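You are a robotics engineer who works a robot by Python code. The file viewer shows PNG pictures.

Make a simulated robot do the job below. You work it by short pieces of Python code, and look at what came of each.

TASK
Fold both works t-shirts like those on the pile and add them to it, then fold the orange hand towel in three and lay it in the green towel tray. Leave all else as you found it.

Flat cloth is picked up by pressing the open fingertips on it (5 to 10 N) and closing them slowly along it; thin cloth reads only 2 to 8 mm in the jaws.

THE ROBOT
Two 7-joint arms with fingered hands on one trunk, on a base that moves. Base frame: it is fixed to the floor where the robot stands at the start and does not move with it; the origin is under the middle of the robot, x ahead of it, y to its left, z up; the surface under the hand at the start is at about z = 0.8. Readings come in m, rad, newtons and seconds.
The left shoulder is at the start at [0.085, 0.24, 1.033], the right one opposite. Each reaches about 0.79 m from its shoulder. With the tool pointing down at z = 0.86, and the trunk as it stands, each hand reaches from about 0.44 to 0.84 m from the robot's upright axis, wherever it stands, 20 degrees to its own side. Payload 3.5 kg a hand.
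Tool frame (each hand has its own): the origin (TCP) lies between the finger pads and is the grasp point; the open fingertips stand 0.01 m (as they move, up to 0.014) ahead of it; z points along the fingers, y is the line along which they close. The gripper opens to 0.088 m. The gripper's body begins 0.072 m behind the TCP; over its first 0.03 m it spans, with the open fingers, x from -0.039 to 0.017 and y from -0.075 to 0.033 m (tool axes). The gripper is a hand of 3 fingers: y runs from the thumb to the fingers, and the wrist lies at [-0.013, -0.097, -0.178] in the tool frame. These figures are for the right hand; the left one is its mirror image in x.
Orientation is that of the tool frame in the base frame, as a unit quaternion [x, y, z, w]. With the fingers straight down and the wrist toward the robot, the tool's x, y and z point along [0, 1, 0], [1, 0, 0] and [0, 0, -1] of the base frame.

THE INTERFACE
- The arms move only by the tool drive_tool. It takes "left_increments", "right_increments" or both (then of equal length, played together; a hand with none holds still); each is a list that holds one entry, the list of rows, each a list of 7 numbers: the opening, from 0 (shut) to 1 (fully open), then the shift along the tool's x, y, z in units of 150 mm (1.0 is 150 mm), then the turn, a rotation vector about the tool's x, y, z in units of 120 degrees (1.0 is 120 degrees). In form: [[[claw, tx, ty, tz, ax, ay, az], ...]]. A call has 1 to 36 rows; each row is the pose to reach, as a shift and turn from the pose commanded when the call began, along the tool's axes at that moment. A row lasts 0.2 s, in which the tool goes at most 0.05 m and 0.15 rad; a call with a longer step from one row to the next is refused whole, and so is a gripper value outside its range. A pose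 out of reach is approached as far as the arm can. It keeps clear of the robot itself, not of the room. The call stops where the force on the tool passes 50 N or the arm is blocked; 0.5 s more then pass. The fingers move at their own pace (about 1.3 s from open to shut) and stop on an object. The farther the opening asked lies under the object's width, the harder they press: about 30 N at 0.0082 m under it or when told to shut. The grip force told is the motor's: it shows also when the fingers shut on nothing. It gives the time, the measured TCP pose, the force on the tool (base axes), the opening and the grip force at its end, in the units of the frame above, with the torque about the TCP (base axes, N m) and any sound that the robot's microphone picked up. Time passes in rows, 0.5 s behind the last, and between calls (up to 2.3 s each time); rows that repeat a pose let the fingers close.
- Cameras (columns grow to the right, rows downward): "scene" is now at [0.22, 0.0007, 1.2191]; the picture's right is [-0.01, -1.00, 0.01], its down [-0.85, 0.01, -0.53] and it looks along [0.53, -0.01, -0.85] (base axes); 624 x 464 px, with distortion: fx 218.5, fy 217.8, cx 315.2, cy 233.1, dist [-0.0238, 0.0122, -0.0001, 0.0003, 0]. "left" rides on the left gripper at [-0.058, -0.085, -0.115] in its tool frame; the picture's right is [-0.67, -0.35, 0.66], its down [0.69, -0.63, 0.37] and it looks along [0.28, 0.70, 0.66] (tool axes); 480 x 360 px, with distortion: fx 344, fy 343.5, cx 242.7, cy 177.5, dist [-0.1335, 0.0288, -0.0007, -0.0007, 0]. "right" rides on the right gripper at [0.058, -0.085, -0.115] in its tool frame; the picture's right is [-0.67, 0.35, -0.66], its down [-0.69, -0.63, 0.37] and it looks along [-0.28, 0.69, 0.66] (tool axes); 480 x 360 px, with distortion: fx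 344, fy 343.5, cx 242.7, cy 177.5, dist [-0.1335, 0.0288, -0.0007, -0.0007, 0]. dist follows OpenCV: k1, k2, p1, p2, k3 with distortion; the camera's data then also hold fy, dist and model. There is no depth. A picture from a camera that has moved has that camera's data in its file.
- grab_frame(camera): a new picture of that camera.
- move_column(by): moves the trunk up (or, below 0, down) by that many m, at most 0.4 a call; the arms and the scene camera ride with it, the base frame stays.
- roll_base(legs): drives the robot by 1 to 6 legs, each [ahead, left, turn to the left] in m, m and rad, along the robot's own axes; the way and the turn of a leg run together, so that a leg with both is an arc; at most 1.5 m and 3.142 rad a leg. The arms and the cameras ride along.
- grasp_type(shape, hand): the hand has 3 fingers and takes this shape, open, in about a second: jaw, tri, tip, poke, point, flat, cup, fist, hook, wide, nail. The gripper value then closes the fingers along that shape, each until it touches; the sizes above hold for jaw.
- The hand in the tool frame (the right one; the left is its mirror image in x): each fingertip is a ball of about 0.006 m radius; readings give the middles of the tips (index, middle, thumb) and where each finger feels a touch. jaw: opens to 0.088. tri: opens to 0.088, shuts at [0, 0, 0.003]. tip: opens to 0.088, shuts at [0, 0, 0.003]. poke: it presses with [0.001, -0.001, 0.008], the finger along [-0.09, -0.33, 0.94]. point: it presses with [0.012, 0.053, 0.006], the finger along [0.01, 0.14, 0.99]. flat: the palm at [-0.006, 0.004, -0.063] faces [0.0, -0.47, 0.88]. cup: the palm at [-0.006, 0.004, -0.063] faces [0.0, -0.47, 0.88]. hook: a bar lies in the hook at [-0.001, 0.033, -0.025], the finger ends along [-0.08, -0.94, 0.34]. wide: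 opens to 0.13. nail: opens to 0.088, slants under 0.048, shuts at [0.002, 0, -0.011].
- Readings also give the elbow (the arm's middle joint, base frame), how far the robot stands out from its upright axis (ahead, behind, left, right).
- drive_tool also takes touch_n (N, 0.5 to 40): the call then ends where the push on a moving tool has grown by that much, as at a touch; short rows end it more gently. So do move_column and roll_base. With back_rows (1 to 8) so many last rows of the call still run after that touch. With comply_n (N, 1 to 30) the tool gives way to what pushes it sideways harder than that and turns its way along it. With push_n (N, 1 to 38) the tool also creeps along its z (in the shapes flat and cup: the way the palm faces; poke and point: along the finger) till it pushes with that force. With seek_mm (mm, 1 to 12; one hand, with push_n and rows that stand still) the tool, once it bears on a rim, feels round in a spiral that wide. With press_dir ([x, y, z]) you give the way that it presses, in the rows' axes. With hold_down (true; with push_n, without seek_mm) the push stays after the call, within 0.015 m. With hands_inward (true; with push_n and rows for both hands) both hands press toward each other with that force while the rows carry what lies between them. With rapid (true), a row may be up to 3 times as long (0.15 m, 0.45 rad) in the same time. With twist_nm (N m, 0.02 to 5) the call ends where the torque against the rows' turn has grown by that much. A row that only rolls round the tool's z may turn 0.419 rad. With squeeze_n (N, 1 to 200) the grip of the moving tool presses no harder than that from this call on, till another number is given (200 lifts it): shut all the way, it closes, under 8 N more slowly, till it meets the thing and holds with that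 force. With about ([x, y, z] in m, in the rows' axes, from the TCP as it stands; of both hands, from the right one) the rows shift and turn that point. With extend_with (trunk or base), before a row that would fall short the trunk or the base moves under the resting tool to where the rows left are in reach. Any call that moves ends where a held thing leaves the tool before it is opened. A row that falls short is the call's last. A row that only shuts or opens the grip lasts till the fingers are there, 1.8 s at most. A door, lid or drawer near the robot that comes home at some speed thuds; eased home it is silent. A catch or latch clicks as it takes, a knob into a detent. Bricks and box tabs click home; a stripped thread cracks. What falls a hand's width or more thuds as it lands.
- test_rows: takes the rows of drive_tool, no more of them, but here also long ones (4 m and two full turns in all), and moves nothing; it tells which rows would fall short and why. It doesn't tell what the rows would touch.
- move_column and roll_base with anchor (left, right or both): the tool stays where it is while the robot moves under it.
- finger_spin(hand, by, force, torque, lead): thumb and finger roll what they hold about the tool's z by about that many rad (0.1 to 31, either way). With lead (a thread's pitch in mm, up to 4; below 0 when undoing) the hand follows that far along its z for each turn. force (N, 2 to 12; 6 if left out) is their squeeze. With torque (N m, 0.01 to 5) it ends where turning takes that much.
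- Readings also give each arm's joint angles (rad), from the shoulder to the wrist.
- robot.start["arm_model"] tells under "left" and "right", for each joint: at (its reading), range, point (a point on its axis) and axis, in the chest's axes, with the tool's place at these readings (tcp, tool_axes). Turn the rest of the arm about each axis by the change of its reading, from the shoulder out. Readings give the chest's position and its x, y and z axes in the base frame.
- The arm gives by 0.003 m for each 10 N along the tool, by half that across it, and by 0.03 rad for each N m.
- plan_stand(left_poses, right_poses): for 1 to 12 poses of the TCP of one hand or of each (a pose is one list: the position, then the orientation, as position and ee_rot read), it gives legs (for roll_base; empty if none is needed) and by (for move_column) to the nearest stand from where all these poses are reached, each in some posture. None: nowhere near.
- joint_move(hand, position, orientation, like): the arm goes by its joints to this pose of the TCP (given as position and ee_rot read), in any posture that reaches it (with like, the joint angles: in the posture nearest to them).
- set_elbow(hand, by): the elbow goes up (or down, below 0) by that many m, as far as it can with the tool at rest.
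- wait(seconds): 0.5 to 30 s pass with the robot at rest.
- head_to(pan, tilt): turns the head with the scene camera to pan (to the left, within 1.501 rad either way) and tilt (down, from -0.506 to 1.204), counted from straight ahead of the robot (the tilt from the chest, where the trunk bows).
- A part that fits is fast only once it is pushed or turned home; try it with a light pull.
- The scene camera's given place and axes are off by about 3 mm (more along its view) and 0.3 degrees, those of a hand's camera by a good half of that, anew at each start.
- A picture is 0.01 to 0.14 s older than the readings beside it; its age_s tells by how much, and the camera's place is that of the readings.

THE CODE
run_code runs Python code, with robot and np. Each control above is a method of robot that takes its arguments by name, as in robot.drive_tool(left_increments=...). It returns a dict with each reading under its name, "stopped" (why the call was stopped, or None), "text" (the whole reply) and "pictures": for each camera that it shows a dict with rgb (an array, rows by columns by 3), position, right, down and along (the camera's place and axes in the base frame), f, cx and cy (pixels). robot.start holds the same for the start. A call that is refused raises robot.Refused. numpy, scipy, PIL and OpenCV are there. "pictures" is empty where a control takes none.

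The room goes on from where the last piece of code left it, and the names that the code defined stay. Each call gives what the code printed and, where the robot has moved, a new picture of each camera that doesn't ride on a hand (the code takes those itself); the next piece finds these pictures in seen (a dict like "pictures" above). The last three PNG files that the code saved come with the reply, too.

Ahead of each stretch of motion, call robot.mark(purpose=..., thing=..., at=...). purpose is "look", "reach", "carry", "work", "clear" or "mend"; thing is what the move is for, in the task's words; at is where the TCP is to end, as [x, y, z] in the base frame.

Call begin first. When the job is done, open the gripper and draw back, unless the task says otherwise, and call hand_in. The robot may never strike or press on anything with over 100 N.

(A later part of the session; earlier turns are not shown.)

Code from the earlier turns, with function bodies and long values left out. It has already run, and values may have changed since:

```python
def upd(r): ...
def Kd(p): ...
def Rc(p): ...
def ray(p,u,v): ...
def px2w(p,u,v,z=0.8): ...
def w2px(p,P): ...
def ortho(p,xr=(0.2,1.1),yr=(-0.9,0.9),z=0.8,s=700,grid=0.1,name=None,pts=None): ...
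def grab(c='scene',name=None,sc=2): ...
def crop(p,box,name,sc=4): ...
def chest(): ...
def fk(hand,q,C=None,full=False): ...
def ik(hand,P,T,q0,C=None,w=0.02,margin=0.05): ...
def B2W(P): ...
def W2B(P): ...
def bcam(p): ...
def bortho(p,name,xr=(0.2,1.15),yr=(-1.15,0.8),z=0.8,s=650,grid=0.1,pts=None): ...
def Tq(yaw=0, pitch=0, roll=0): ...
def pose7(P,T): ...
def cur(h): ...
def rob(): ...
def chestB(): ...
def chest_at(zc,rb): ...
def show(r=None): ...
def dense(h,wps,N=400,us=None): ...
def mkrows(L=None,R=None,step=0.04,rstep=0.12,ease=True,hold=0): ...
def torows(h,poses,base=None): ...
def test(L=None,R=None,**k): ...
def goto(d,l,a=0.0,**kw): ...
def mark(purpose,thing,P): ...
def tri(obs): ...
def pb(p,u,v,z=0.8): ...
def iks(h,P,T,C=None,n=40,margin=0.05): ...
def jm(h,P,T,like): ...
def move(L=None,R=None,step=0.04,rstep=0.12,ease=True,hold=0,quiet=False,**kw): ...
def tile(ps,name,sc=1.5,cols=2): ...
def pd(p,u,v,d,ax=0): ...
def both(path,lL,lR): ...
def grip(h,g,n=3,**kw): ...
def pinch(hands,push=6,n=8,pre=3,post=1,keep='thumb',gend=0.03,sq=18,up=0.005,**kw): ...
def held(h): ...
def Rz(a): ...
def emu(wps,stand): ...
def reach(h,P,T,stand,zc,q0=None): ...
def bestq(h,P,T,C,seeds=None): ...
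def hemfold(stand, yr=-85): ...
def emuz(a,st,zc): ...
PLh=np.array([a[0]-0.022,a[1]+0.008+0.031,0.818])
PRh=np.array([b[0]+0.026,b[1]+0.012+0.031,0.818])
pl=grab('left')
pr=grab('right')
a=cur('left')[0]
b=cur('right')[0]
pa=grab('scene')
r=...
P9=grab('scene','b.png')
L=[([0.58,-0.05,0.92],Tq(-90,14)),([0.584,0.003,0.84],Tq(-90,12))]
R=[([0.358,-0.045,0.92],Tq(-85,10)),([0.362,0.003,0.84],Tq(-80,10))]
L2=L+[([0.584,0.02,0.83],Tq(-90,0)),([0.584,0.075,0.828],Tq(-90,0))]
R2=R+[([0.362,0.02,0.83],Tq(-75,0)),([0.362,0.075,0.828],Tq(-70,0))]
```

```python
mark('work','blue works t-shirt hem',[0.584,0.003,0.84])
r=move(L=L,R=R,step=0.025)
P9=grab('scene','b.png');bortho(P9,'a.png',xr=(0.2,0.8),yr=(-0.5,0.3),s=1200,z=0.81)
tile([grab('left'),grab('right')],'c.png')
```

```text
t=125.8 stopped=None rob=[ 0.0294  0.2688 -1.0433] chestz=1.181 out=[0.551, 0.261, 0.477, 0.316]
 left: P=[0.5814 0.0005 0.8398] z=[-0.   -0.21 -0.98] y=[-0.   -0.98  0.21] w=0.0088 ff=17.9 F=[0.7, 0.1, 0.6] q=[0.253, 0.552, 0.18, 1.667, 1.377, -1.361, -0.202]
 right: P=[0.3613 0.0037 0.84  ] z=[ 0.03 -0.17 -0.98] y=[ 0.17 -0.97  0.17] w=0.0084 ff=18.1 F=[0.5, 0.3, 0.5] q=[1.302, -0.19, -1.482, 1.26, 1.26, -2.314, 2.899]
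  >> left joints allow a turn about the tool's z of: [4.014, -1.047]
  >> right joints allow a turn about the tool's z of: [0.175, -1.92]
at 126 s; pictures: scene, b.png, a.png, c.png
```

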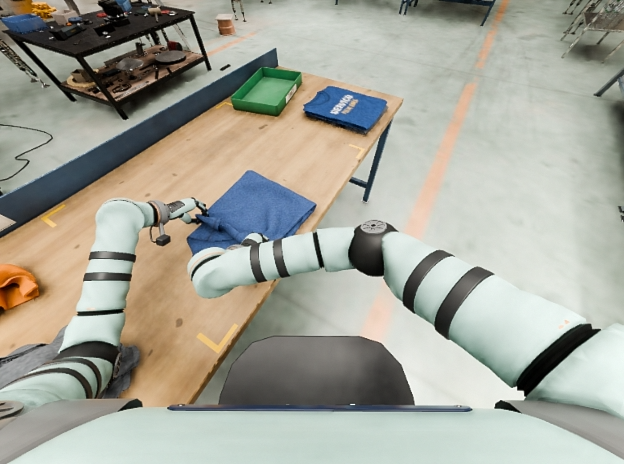

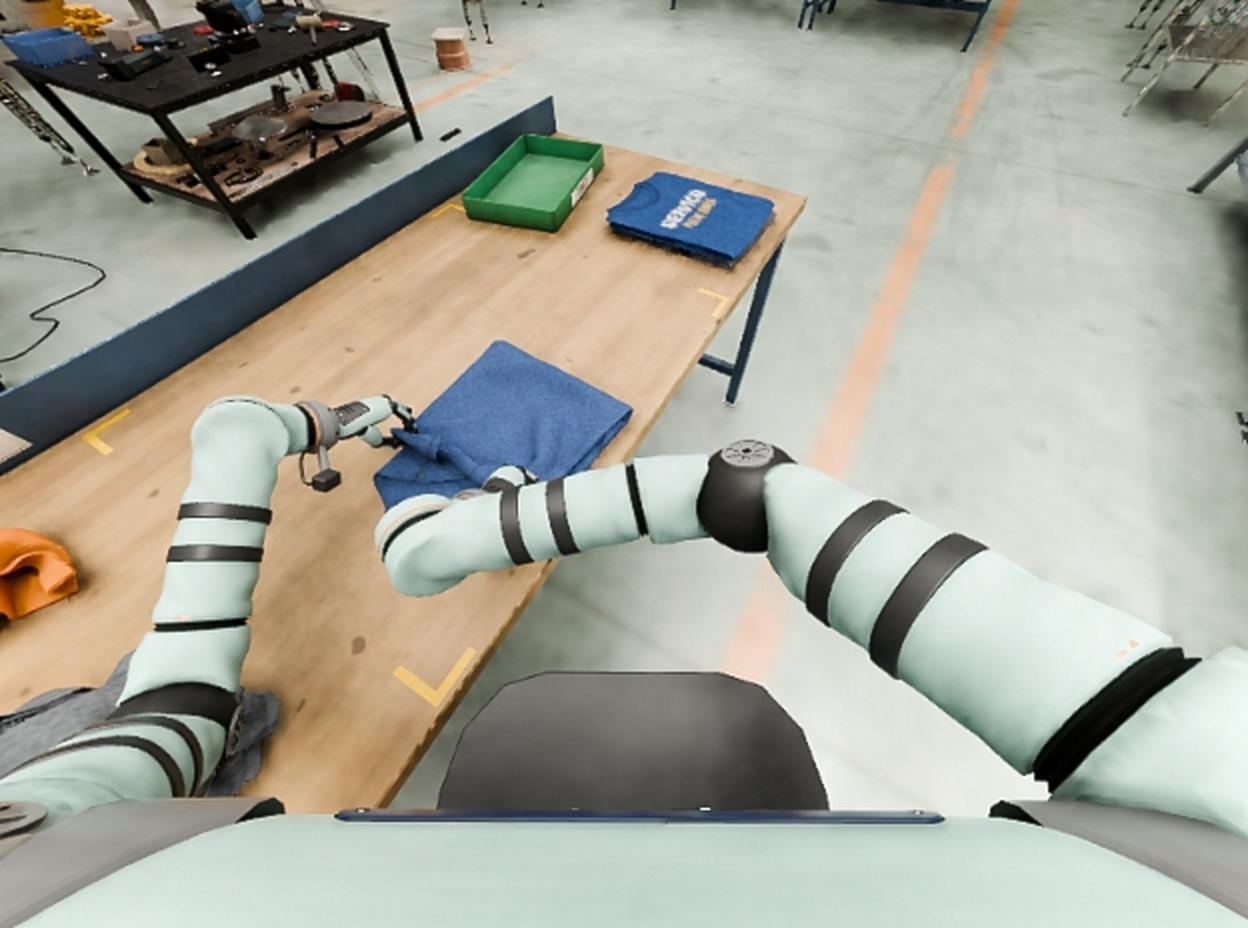

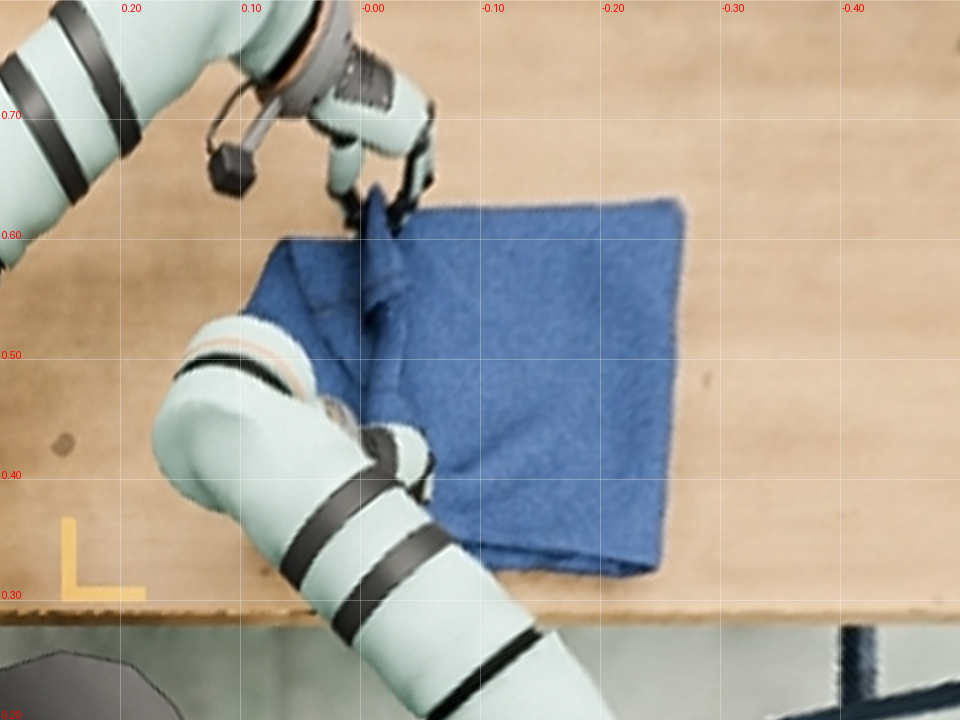

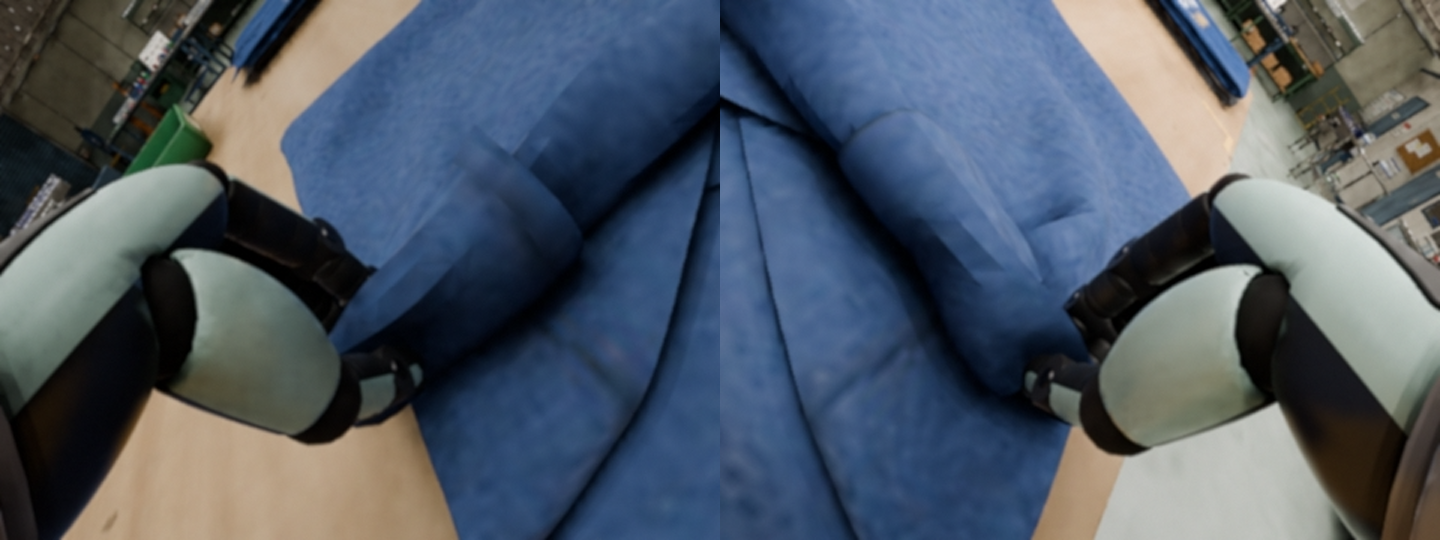

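```python
L=[([0.577,0.018,0.833],Tq(-90,4),0.3),([0.575,0.035,0.828],Tq(-90,0),0.35),([0.573,0.085,0.826],Tq(-90,0),0.35),([0.573,0.09,0.88],Tq(-90,0),0.4)]
R=[([0.361,0.018,0.833],Tq(-76,3),0.3),([0.362,0.035,0.828],Tq(-72,0),0.35),([0.364,0.085,0.826],Tq(-66,0),0.35),([0.364,0.09,0.88],Tq(-66,0),0.4)]
r=test(L=L,R=R)
if 'every row' in r['text']:
    mark('clear','blue works t-shirt',[0.573,0.09,0.88])
    r=move(L=L,R=R,step=0.016)
    P9=grab('scene','b.png');bortho(P9,'a.png',xr=(0.2,0.8),yr=(-0.5,0.3),s=1200,z=0.81)
    tile([grab('left'),grab('right')],'c.png')
```

```text
8 rows: every row is in reach
left fingertips at the last pose, as now bent (base frame): [[0.558, 0.132, 0.876], [0.574, 0.131, 0.876], [0.562, 0.146, 0.878]]
right fingertips at the last pose, as now bent (base frame): [[0.362, 0.113, 0.877], [0.35, 0.111, 0.878], [0.354, 0.125, 0.88]]
t=128.6 stopped=None rob=[ 0.0294  0.2689 -1.0433] chestz=1.182 out=[0.482, 0.261, 0.525, 0.316]
 left: P=[0.5739 0.091  0.879 ] z=[-0. -0. -1.] y=[ 0. -1.  0.] w=0.034 ff=0.0 F=[0.5, 0.0, 0.1] q=[0.099, 0.775, 0.223, 1.922, 1.557, -1.625, 0.117]
 right: P=[0.3625 0.0896 0.8801] z=[ 0. -0. -1.] y=[ 0.41 -0.91  0.  ] w=0.0347 ff=0.1 F=[0.1, -0.4, 0.0] q=[1.543, -0.199, -1.511, 1.443, 1.497, -2.129, 2.813]
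  >> left joints allow a turn about the tool's z of: [4.189, -2.094]
  >> right joints allow a turn about the tool's z of: [0.175, -2.967]
at 129 s; pictures: scene, b.png, a.png, c.png
```

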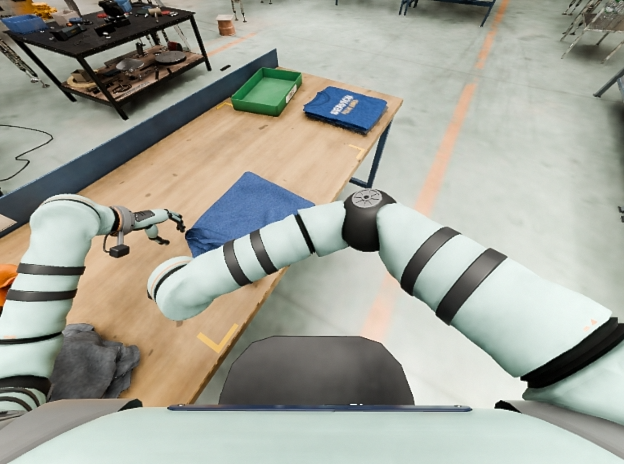

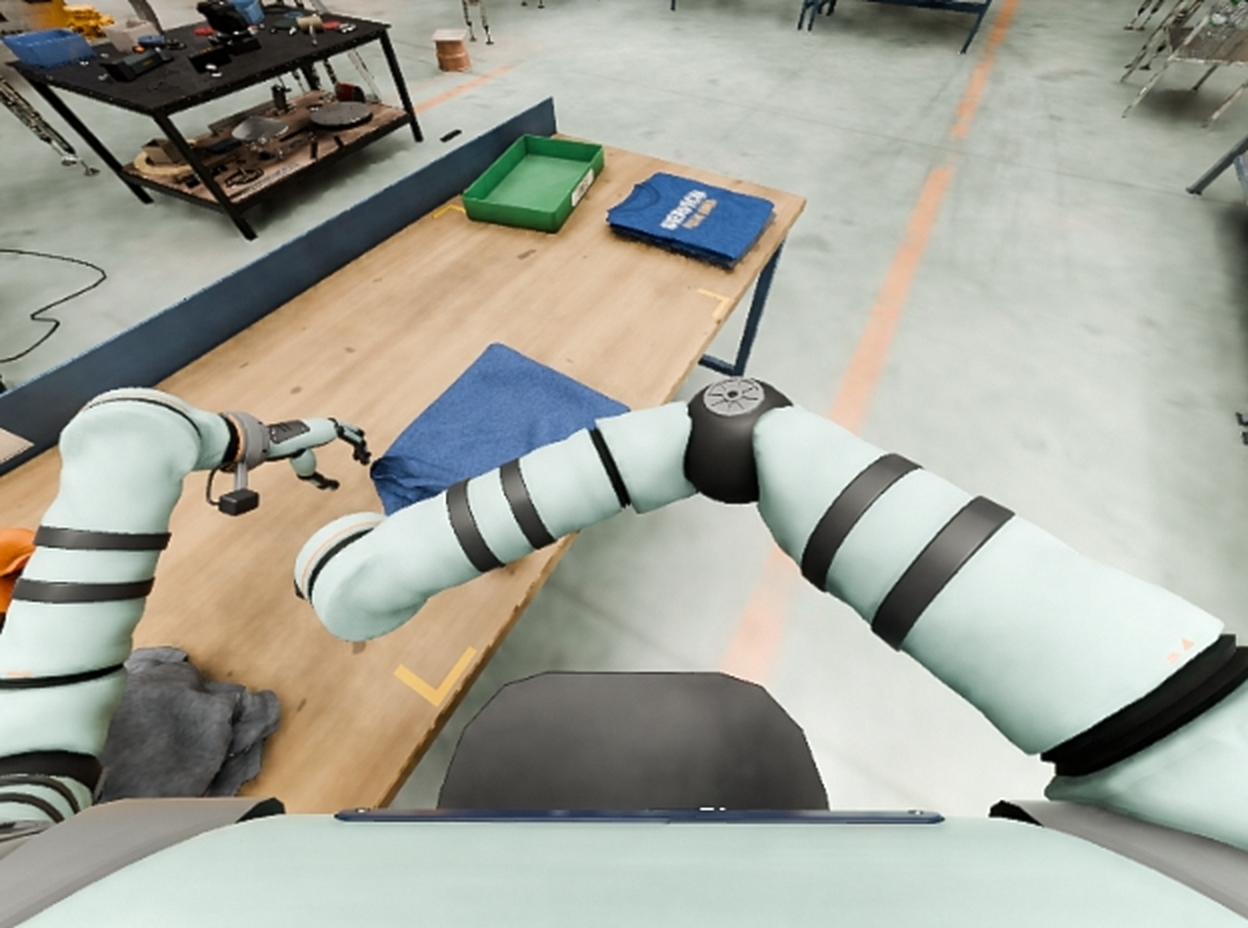

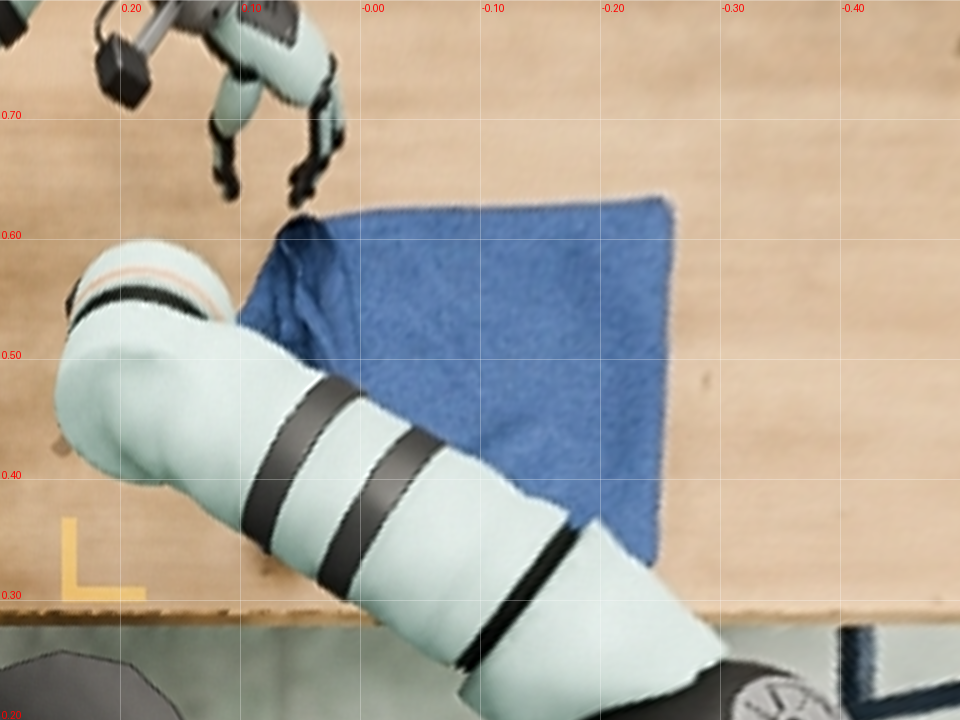

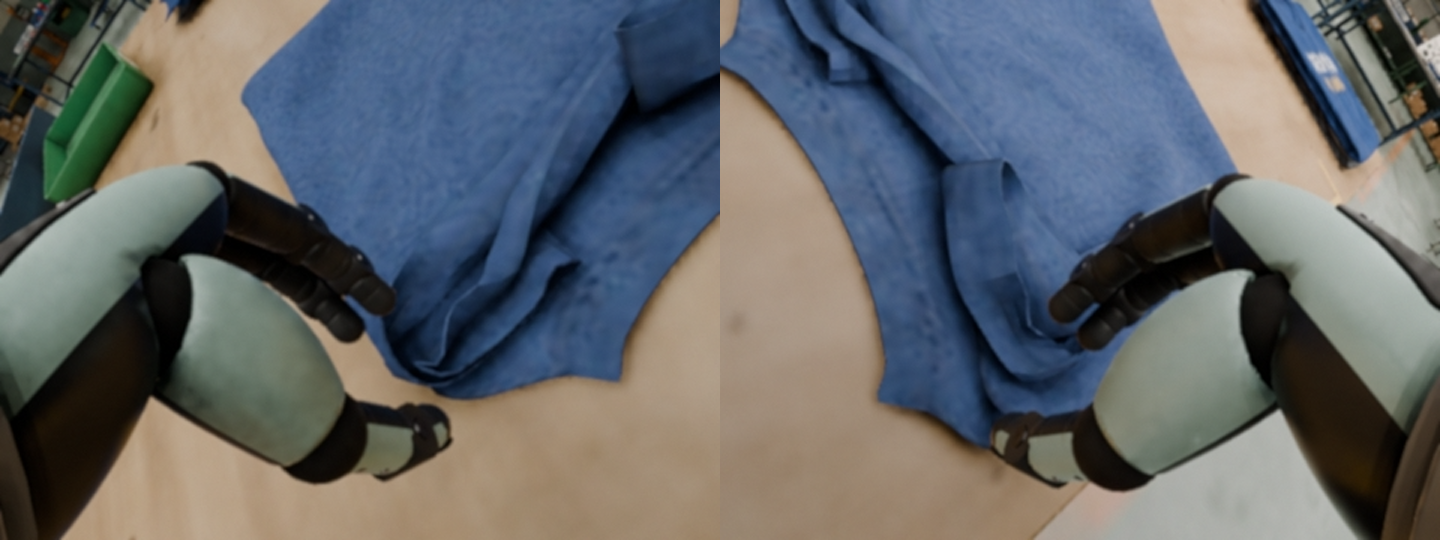

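```python
mark('reach','folded blue works t-shirt',[0.575,-0.225,0.84])
r=goto(0.025,0.16,np.radians(-60))
r=move(L=[([0.58,-0.10,0.915],Tq(-90),0.6),([0.58,-0.215,0.895],Tq(-90),0.72)],R=[([0.36,-0.10,0.915],Tq(-78),0.6),([0.355,-0.20,0.895],Tq(-88),0.72)])
P9=grab('scene','b.png');bortho(P9,'a.png',xr=(0.2,0.8),yr=(-0.5,0.3),s=1200,z=0.815)
pl=grab('left');pr=grab('right');tile([pl,pr],'c.png')
```

```text
t=132.5 stopped=None rob=[ 0.027   0.1566 -1.0513] chestz=1.182 out=[0.665, 0.263, 0.454, 0.309]
 left: P=[ 0.5812 -0.2146  0.8943] z=[-0.  0. -1.] y=[ 0. -1. -0.] w=0.0631 ff=0.1 F=[0.4, 0.9, 0.2] q=[0.721, 0.609, -0.089, 1.351, 1.323, -1.566, 0.113]
 right: P=[ 0.3543 -0.1996  0.897 ] z=[-0.  0. -1.] y=[ 0.04 -1.   -0.  ] w=0.0625 ff=0.0 F=[0.4, 0.8, -0.3] q=[1.627, 0.065, -1.541, 1.279, 1.595, -1.967, 2.738]
  >> left joints allow a turn about the tool's z of: [1.047, -1.222]
  >> right joints allow a turn about the tool's z of: [0.349, -2.967]
at 133 s; pictures: scene, b.png, a.png, c.png
```

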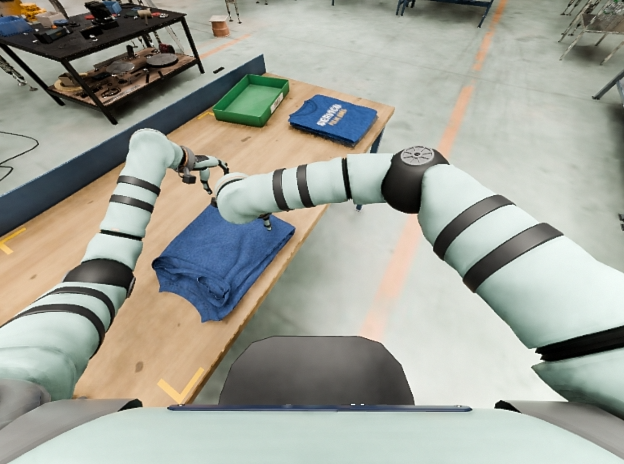

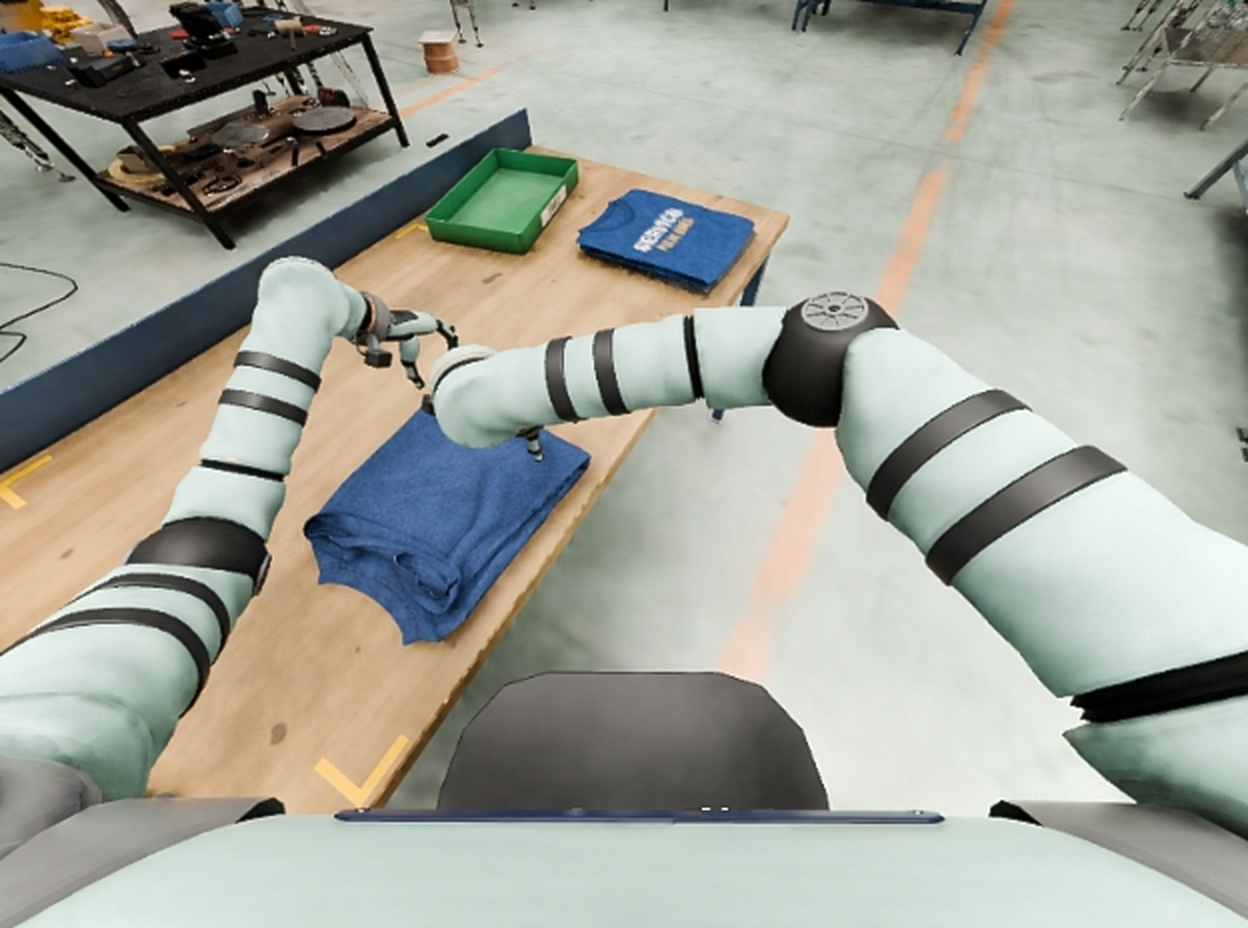

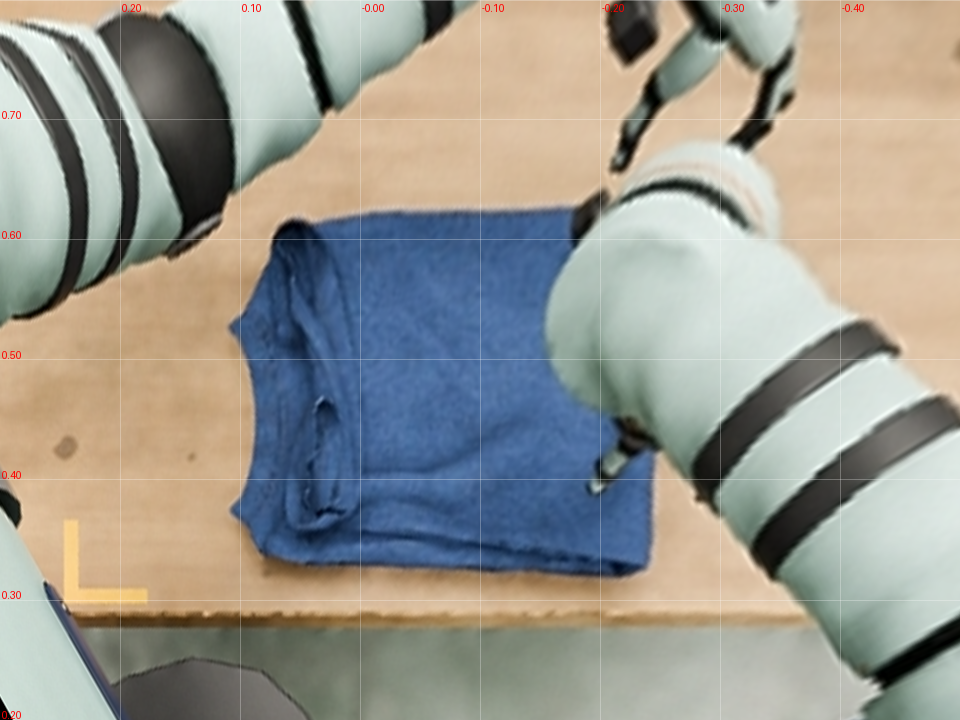

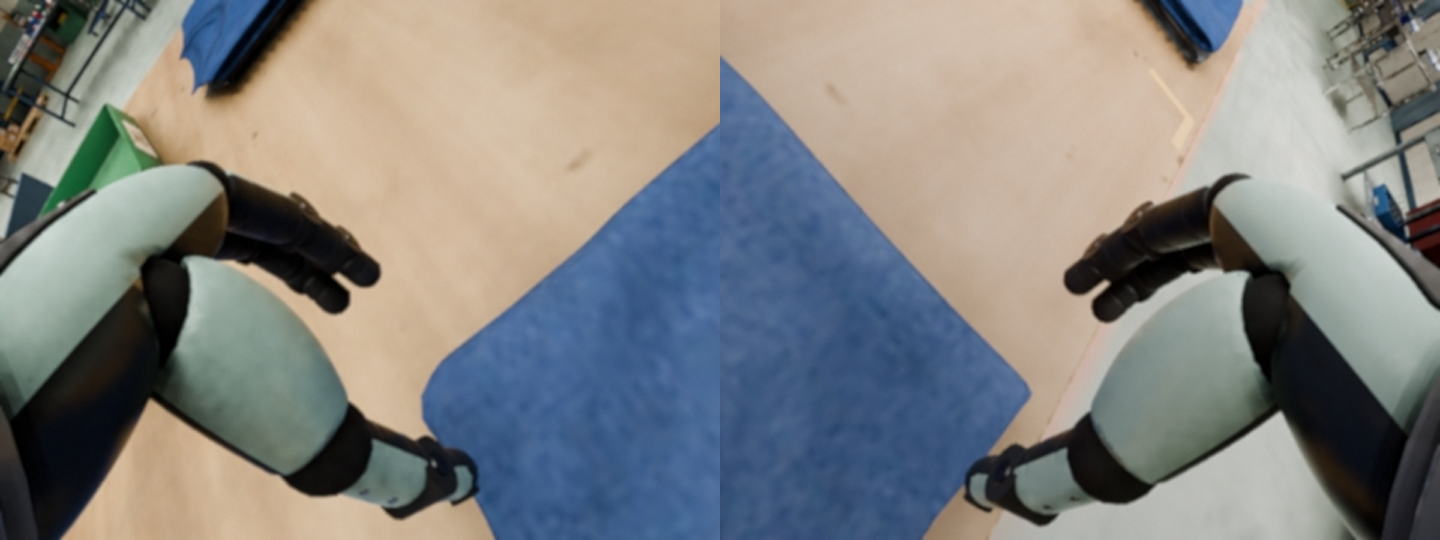

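```python
a=pb(pl,432/1.5,378/1.5,0.82);b=pb(pr,(1030-720)/1.5,393/1.5,0.82);print(a,b,pb(pl,600/1.5,232/1.5,0.82),pb(pr,150/1.5,220/1.5,0.82))
PLh=np.array([a[0]-0.035,a[1]-0.014+0.028,0.822]);PRh=np.array([b[0]+0.035,b[1]-0.016+0.028,0.822])
print(PLh,PRh)
mark('reach','folded blue works t-shirt',PLh)
r=move(L=[(PLh+[0,0,0.03],Tq(-90,-5),0.52),(PLh,Tq(-90,-5),0.52)],R=[(PRh+[0,0,0.03],Tq(-90,-5),0.52),(PRh,Tq(-90,-5),0.52)],step=0.02)
pl=grab('left');pr=grab('right')
r=pinch(['left','right'],n=8,pre=5,sq=22)
print(held('left'));print(held('right'))
mark('carry','folded blue works t-shirt',[0.35,-0.72,0.86])
a=cur('left')[0];b=cur('right')[0]
r=move(L=[(a+[0,0.01,0.06],Tq(-90,0))],R=[(b+[0,0.01,0.06],Tq(-88,0))],step=0.02)
print(held('left'));print(held('right'))
tile([pl,pr,grab('left'),grab('right')],'c.png')
```

```text
[ 0.6055 -0.2485  0.82  ] [ 0.3255 -0.2309  0.82  ] [ 0.5095 -0.2467  0.82  ] [ 0.4281 -0.2376  0.82  ]
[ 0.5705 -0.2345  0.822 ] [ 0.3605 -0.2189  0.822 ]
t=134.2 stopped=None rob=[ 0.027   0.1566 -1.0513] chestz=1.182 out=[0.675, 0.263, 0.422, 0.312]
 left: P=[ 0.5705 -0.2366  0.8221] z=[ 0.01  0.09 -1.  ] y=[-0.   -1.   -0.09] w=0.0435 ff=0.0 F=[-0.8, -0.4, 0.5] q=[0.768, 0.51, -0.175, 1.108, 1.19, -1.414, -0.007]
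 right: P=[ 0.3598 -0.2178  0.8219] z=[-0.    0.09 -1.  ] y=[-0.   -1.   -0.09] w=0.045 ff=0.0 F=[-0.8, -0.2, -0.1] q=[1.473, -0.024, -1.553, 1.002, 1.436, -1.745, 2.532]
  >> left joints allow a turn about the tool's z of: [0.698, -1.047]
  >> right joints allow a turn about the tool's z of: [0.349, -1.396]
closed: [('left', 0.0081, 20.4, [-0.5, 1.5, 6.5], array([ 0.5694, -0.212 ,  0.8165])), ('right', 0.0053, 16.6, [-0.3, -0.4, 6.6], array([ 0.3594, -0.1958,  0.8159]))] None
left: w=0.0081 ff=20.4 gap=0.0195 tips=[[-0.004, 0.0073, 0.0038], [0.0096, 0.0078, 0.0032], [-0.0005, -0.0119, 0.0022]]
right: w=0.0053 ff=16.6 gap=0.0183 tips=[[0.007, 0.0053, 0.003], [-0.0087, 0.006, 0.0019], [0.0012, -0.0126, 0.0018]]
t=139.5 stopped=None rob=[ 0.027   0.1566 -1.0513] chestz=1.183 out=[0.632, 0.263, 0.459, 0.312]
 left: P=[ 0.571  -0.2041  0.8733] z=[-0.  0. -1.] y=[ 0. -1. -0.] w=0.0018 ff=21.8 F=[0.4, 0.2, -0.2] q=[0.651, 0.613, -0.11, 1.403, 1.309, -1.52, 0.117]
 right: P=[ 0.3607 -0.1868  0.8726] z=[ 0.  0. -1.] y=[ 0.03 -1.   -0.  ] w=0.0003 ff=21.8 F=[0.3, 0.0, 0.1] q=[1.567, -0.002, -1.534, 1.208, 1.534, -1.963, 2.738]
  >> left joints allow a turn about the tool's z of: [1.222, -1.047]
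  >> right joints allow a turn about the tool's z of: [0.349, -1.571]
left: w=0.0018 ff=21.8 gap=0.0169 tips=[[-0.0065, 0.0049, 0.0034], [0.0091, 0.0064, 0.0028], [0.0004, -0.0112, 0.0029]]
right: w=0.0003 ff=21.8 gap=0.0153 tips=[[0.0044, 0.0041, 0.0039], [-0.0085, 0.0042, 0.0031], [0.0006, -0.0112, 0.0032]]
at 140 s; pictures: scene, c.png
```

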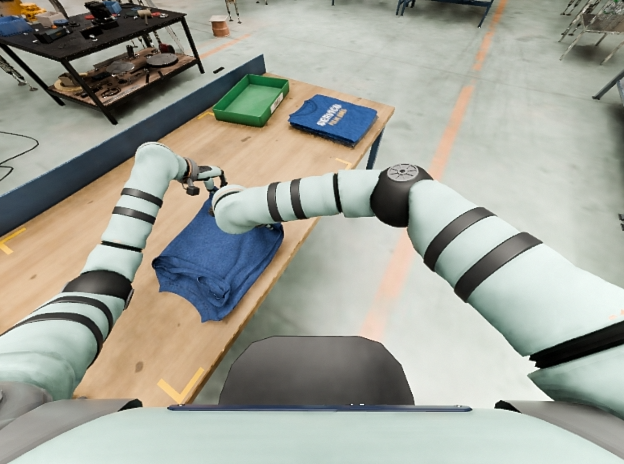

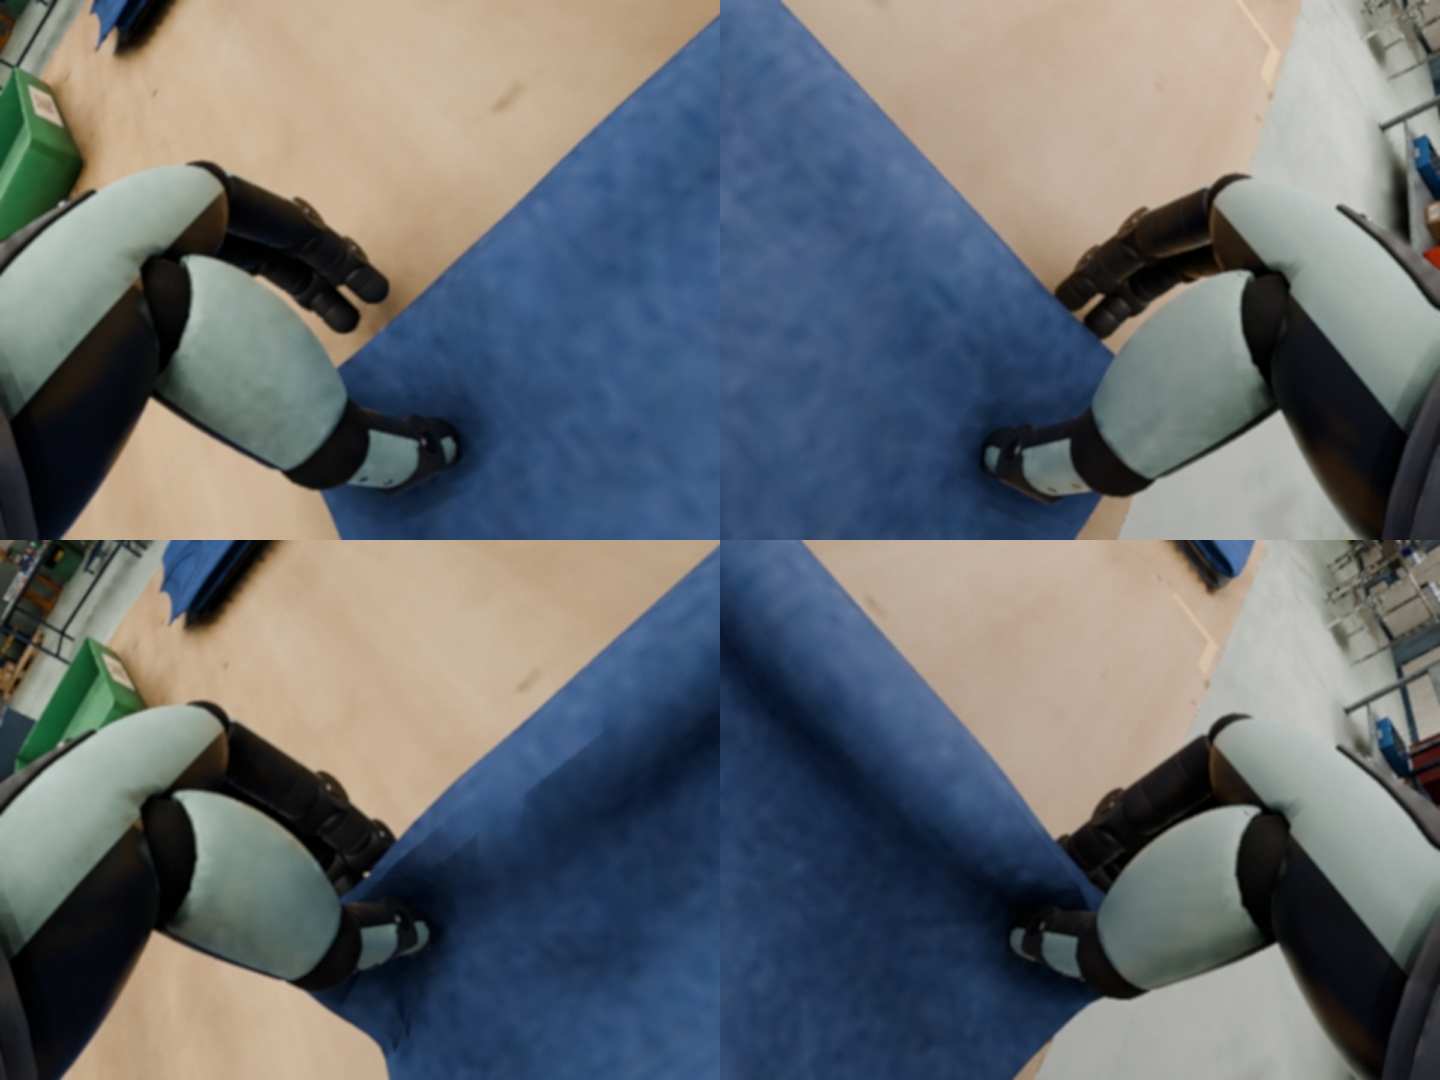

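```python
a=cur('left')[0];b=cur('right')[0]
L=[([a[0],a[1]+0.02,1.08],Tq(-88,10))];R=[([b[0],b[1]+0.02,1.08],Tq(-76,8))]
r=test(L=L,R=R)
if 'every row' in r['text']:
    mark('carry','folded blue works t-shirt',[0.35,-0.72,0.86])
    r=move(L=L,R=R,step=0.03)
    print(held('left'));print(held('right'))
    if not r['bad']:
        r=upd(robot.move_column(by=0.12));show(r)
        print(held('left'));print(held('right'))
P9=grab('scene','b.png');tile([grab('left'),grab('right')],'c.png')
```

```text
8 rows: every row is in reach
left fingertips at the last pose, as now bent (base frame): [[0.58, -0.137, 1.078], [0.595, -0.136, 1.078], [0.584, -0.121, 1.075]]
right fingertips at the last pose, as now bent (base frame): [[0.381, -0.136, 1.077], [0.368, -0.14, 1.078], [0.372, -0.123, 1.076]]
t=141.8 stopped=None rob=[ 0.027   0.1566 -1.0513] chestz=1.183 out=[0.609, 0.263, 0.514, 0.306]
 left: P=[ 0.57   -0.1829  1.0792] z=[ 0.01 -0.18 -0.98] y=[ 0.03 -0.98  0.18] w=0.0016 ff=21.7 F=[-0.9, 0.0, -0.8] q=[0.798, 0.859, 0.009, 1.709, 1.642, -1.791, 0.497]
 right: P=[ 0.3606 -0.1647  1.0812] z=[ 0.03 -0.13 -0.99] y=[ 0.24 -0.96  0.14] w=0.0001 ff=21.9 F=[0.2, 0.4, -1.0] q=[1.972, 0.187, -1.368, 1.513, 1.892, -2.22, 2.747]
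  >> left joints allow a turn about the tool's z of: [1.571, -1.571]
  >> right joints allow a turn about the tool's z of: [0.349, -3.142]
left: w=0.0016 ff=21.7 gap=0.0169 tips=[[-0.0065, 0.0049, 0.0034], [0.0091, 0.0064, 0.0028], [0.0004, -0.0112, 0.0029]]
right: w=0.0001 ff=21.9 gap=0.0149 tips=[[0.0063, 0.0042, 0.004], [-0.0085, 0.0042, 0.0031], [0.0015, -0.0107, 0.0032]]
t=144.0 stopped=None rob=[ 0.027   0.1566 -1.0513] chestz=1.305 out=[0.609, 0.263, 0.551, 0.306]
 left: P=[ 0.5718 -0.1814  1.1985] z=[ 0.01 -0.18 -0.98] y=[ 0.03 -0.98  0.18] w=0.0016 ff=21.5 F=[-0.5, 0.3, -0.6] q=[0.864, 1.103, -0.419, 1.59, 1.705, -1.349, 0.379]
 right: P=[ 0.363  -0.1655  1.1988] z=[ 0.03 -0.14 -0.99] y=[ 0.25 -0.96  0.15] w=0.0001 ff=21.8 F=[0.3, -0.4, -0.8] q=[2.124, 0.168, -1.674, 1.424, 1.901, -1.738, 2.517]
left: w=0.0016 ff=21.5 gap=0.0169 tips=[[-0.0065, 0.0049, 0.0034], [0.0091, 0.0064, 0.0028], [0.0004, -0.0112, 0.0029]]
right: w=0.0001 ff=21.8 gap=0.0149 tips=[[0.0063, 0.0042, 0.004], [-0.0085, 0.0042, 0.0031], [0.0015, -0.0107, 0.0032]]
at 145 s; pictures: scene, b.png, c.png
```

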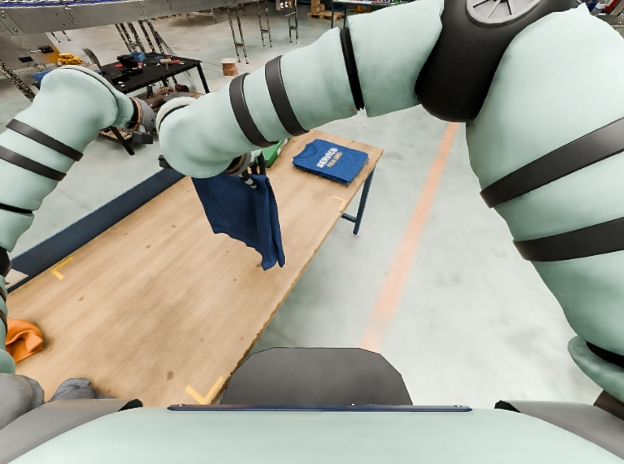

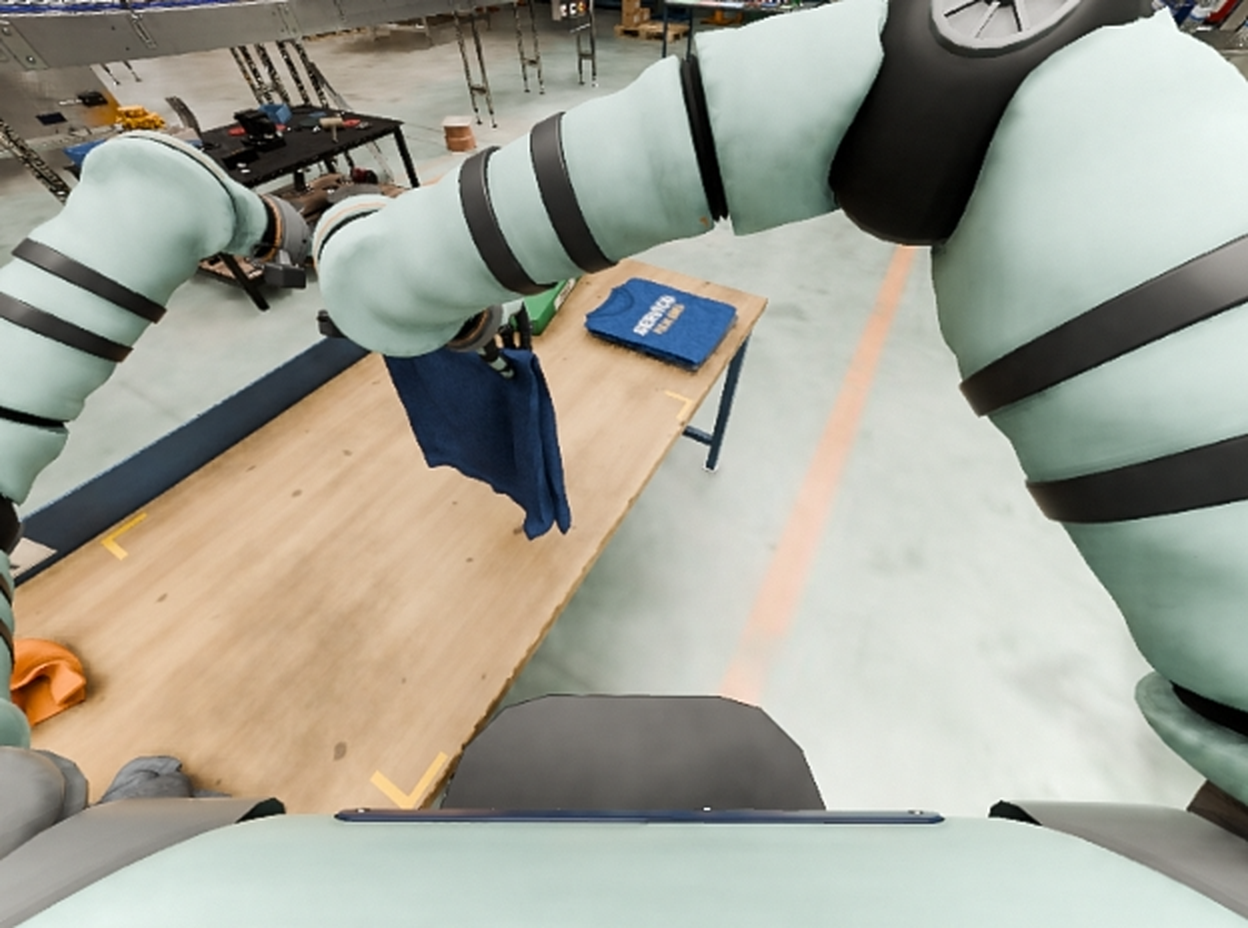

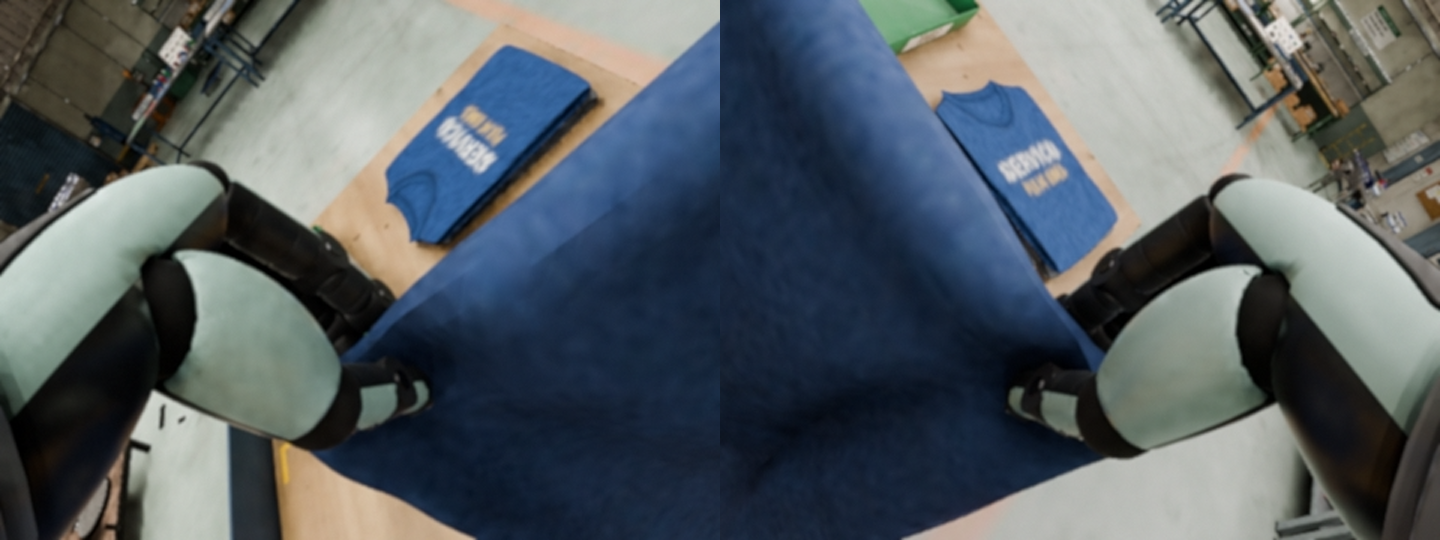

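```python
def rf(P,T):
    rb=rob();M=Rz(rb[2]);return (M@np.array(P,float)+[rb[0],rb[1],0],M@T)
a=cur('left')[0];b=cur('right')[0];sep=np.linalg.norm(a-b);print(sep)
hs=sep/2+0.001
L=[rf([0.56,hs,1.235],Tq(0,25))];R=[rf([0.56,-hs,1.235],Tq(0,25))]
r=test(L=L,R=R)
if 'every row' in r['text']:
    mark('carry','folded blue works t-shirt',[0.35,-0.72,0.86])
    r=move(L=L,R=R,step=0.03)
    if not r['bad']:
        r=goto(-0.04,-0.836,0.0);show(r)
        print(held('left'));print(held('right'))
P10=grab('scene','b.png');pl=grab('left');pr=grab('right');tile([pl,pr],'c.png')
bortho(P10,'a.png',xr=(0.25,0.8),yr=(-1.15,-0.55),s=1400,z=0.83,grid=0.05);
```

```text
0.20941513794375047
9 rows: every row is in reach
left fingertips at the last pose, as now bent (base frame): [[0.418, -0.25, 1.236], [0.43, -0.242, 1.236], [0.414, -0.235, 1.229]]
right fingertips at the last pose, as now bent (base frame): [[0.251, -0.363, 1.234], [0.24, -0.371, 1.235], [0.24, -0.354, 1.229]]
t=148.1 stopped=None rob=[ 0.027   0.1566 -1.0513] chestz=1.304 out=[0.594, 0.263, 0.429, 0.439]
 left: P=[ 0.3944 -0.2792  1.2376] z=[ 0.21 -0.37 -0.91] y=[ 0.45 -0.79  0.42] w=0.0 ff=21.3 F=[-0.3, -0.9, -1.4] q=[1.136, 0.686, -0.728, 1.901, 0.993, -1.885, 1.658]
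 right: P=[ 0.2091 -0.3815  1.2366] z=[ 0.21 -0.36 -0.91] y=[ 0.45 -0.79  0.42] w=0.0001 ff=22.2 F=[0.4, 0.4, -0.3] q=[1.885, 0.969, -1.724, 1.932, 1.101, -1.328, 2.105]
  >> left joints allow a turn about the tool's z of: [5.236, -0.873]
  >> right joints allow a turn about the tool's z of: [0.873, -0.873]
t=153.8 stopped=None rob=[-0.0407 -0.834   0.0087] chestz=1.305 out=[0.594, 0.265, 0.431, 0.437]
 left: P=[ 0.5224 -0.7225  1.2362] z=[ 0.42  0.01 -0.91] y=[0.91 0.01 0.42] w=0.0 ff=22.0 F=[-0.7, 0.7, -0.4] q=[1.134, 0.686, -0.728, 1.901, 0.993, -1.883, 1.658]
 right: P=[ 0.5225 -0.9341  1.2372] z=[ 0.42  0.   -0.91] y=[0.91 0.   0.42] w=0.0002 ff=22.5 F=[-0.3, 0.8, -0.4] q=[1.885, 0.969, -1.724, 1.934, 1.101, -1.328, 2.107]
  >> cut short: leg 1
left: w=0.0 ff=22.0 gap=0.0158 tips=[[-0.0034, 0.0033, 0.0024], [0.0116, 0.0062, 0.0044], [0.0053, -0.011, 0.0014]]
right: w=0.0002 ff=22.5 gap=0.0152 tips=[[0.0063, 0.0042, 0.004], [-0.0106, 0.0045, 0.0035], [0.0033, -0.0108, 0.003]]
at 155 s; pictures: scene, b.png, c.png, a.png
```

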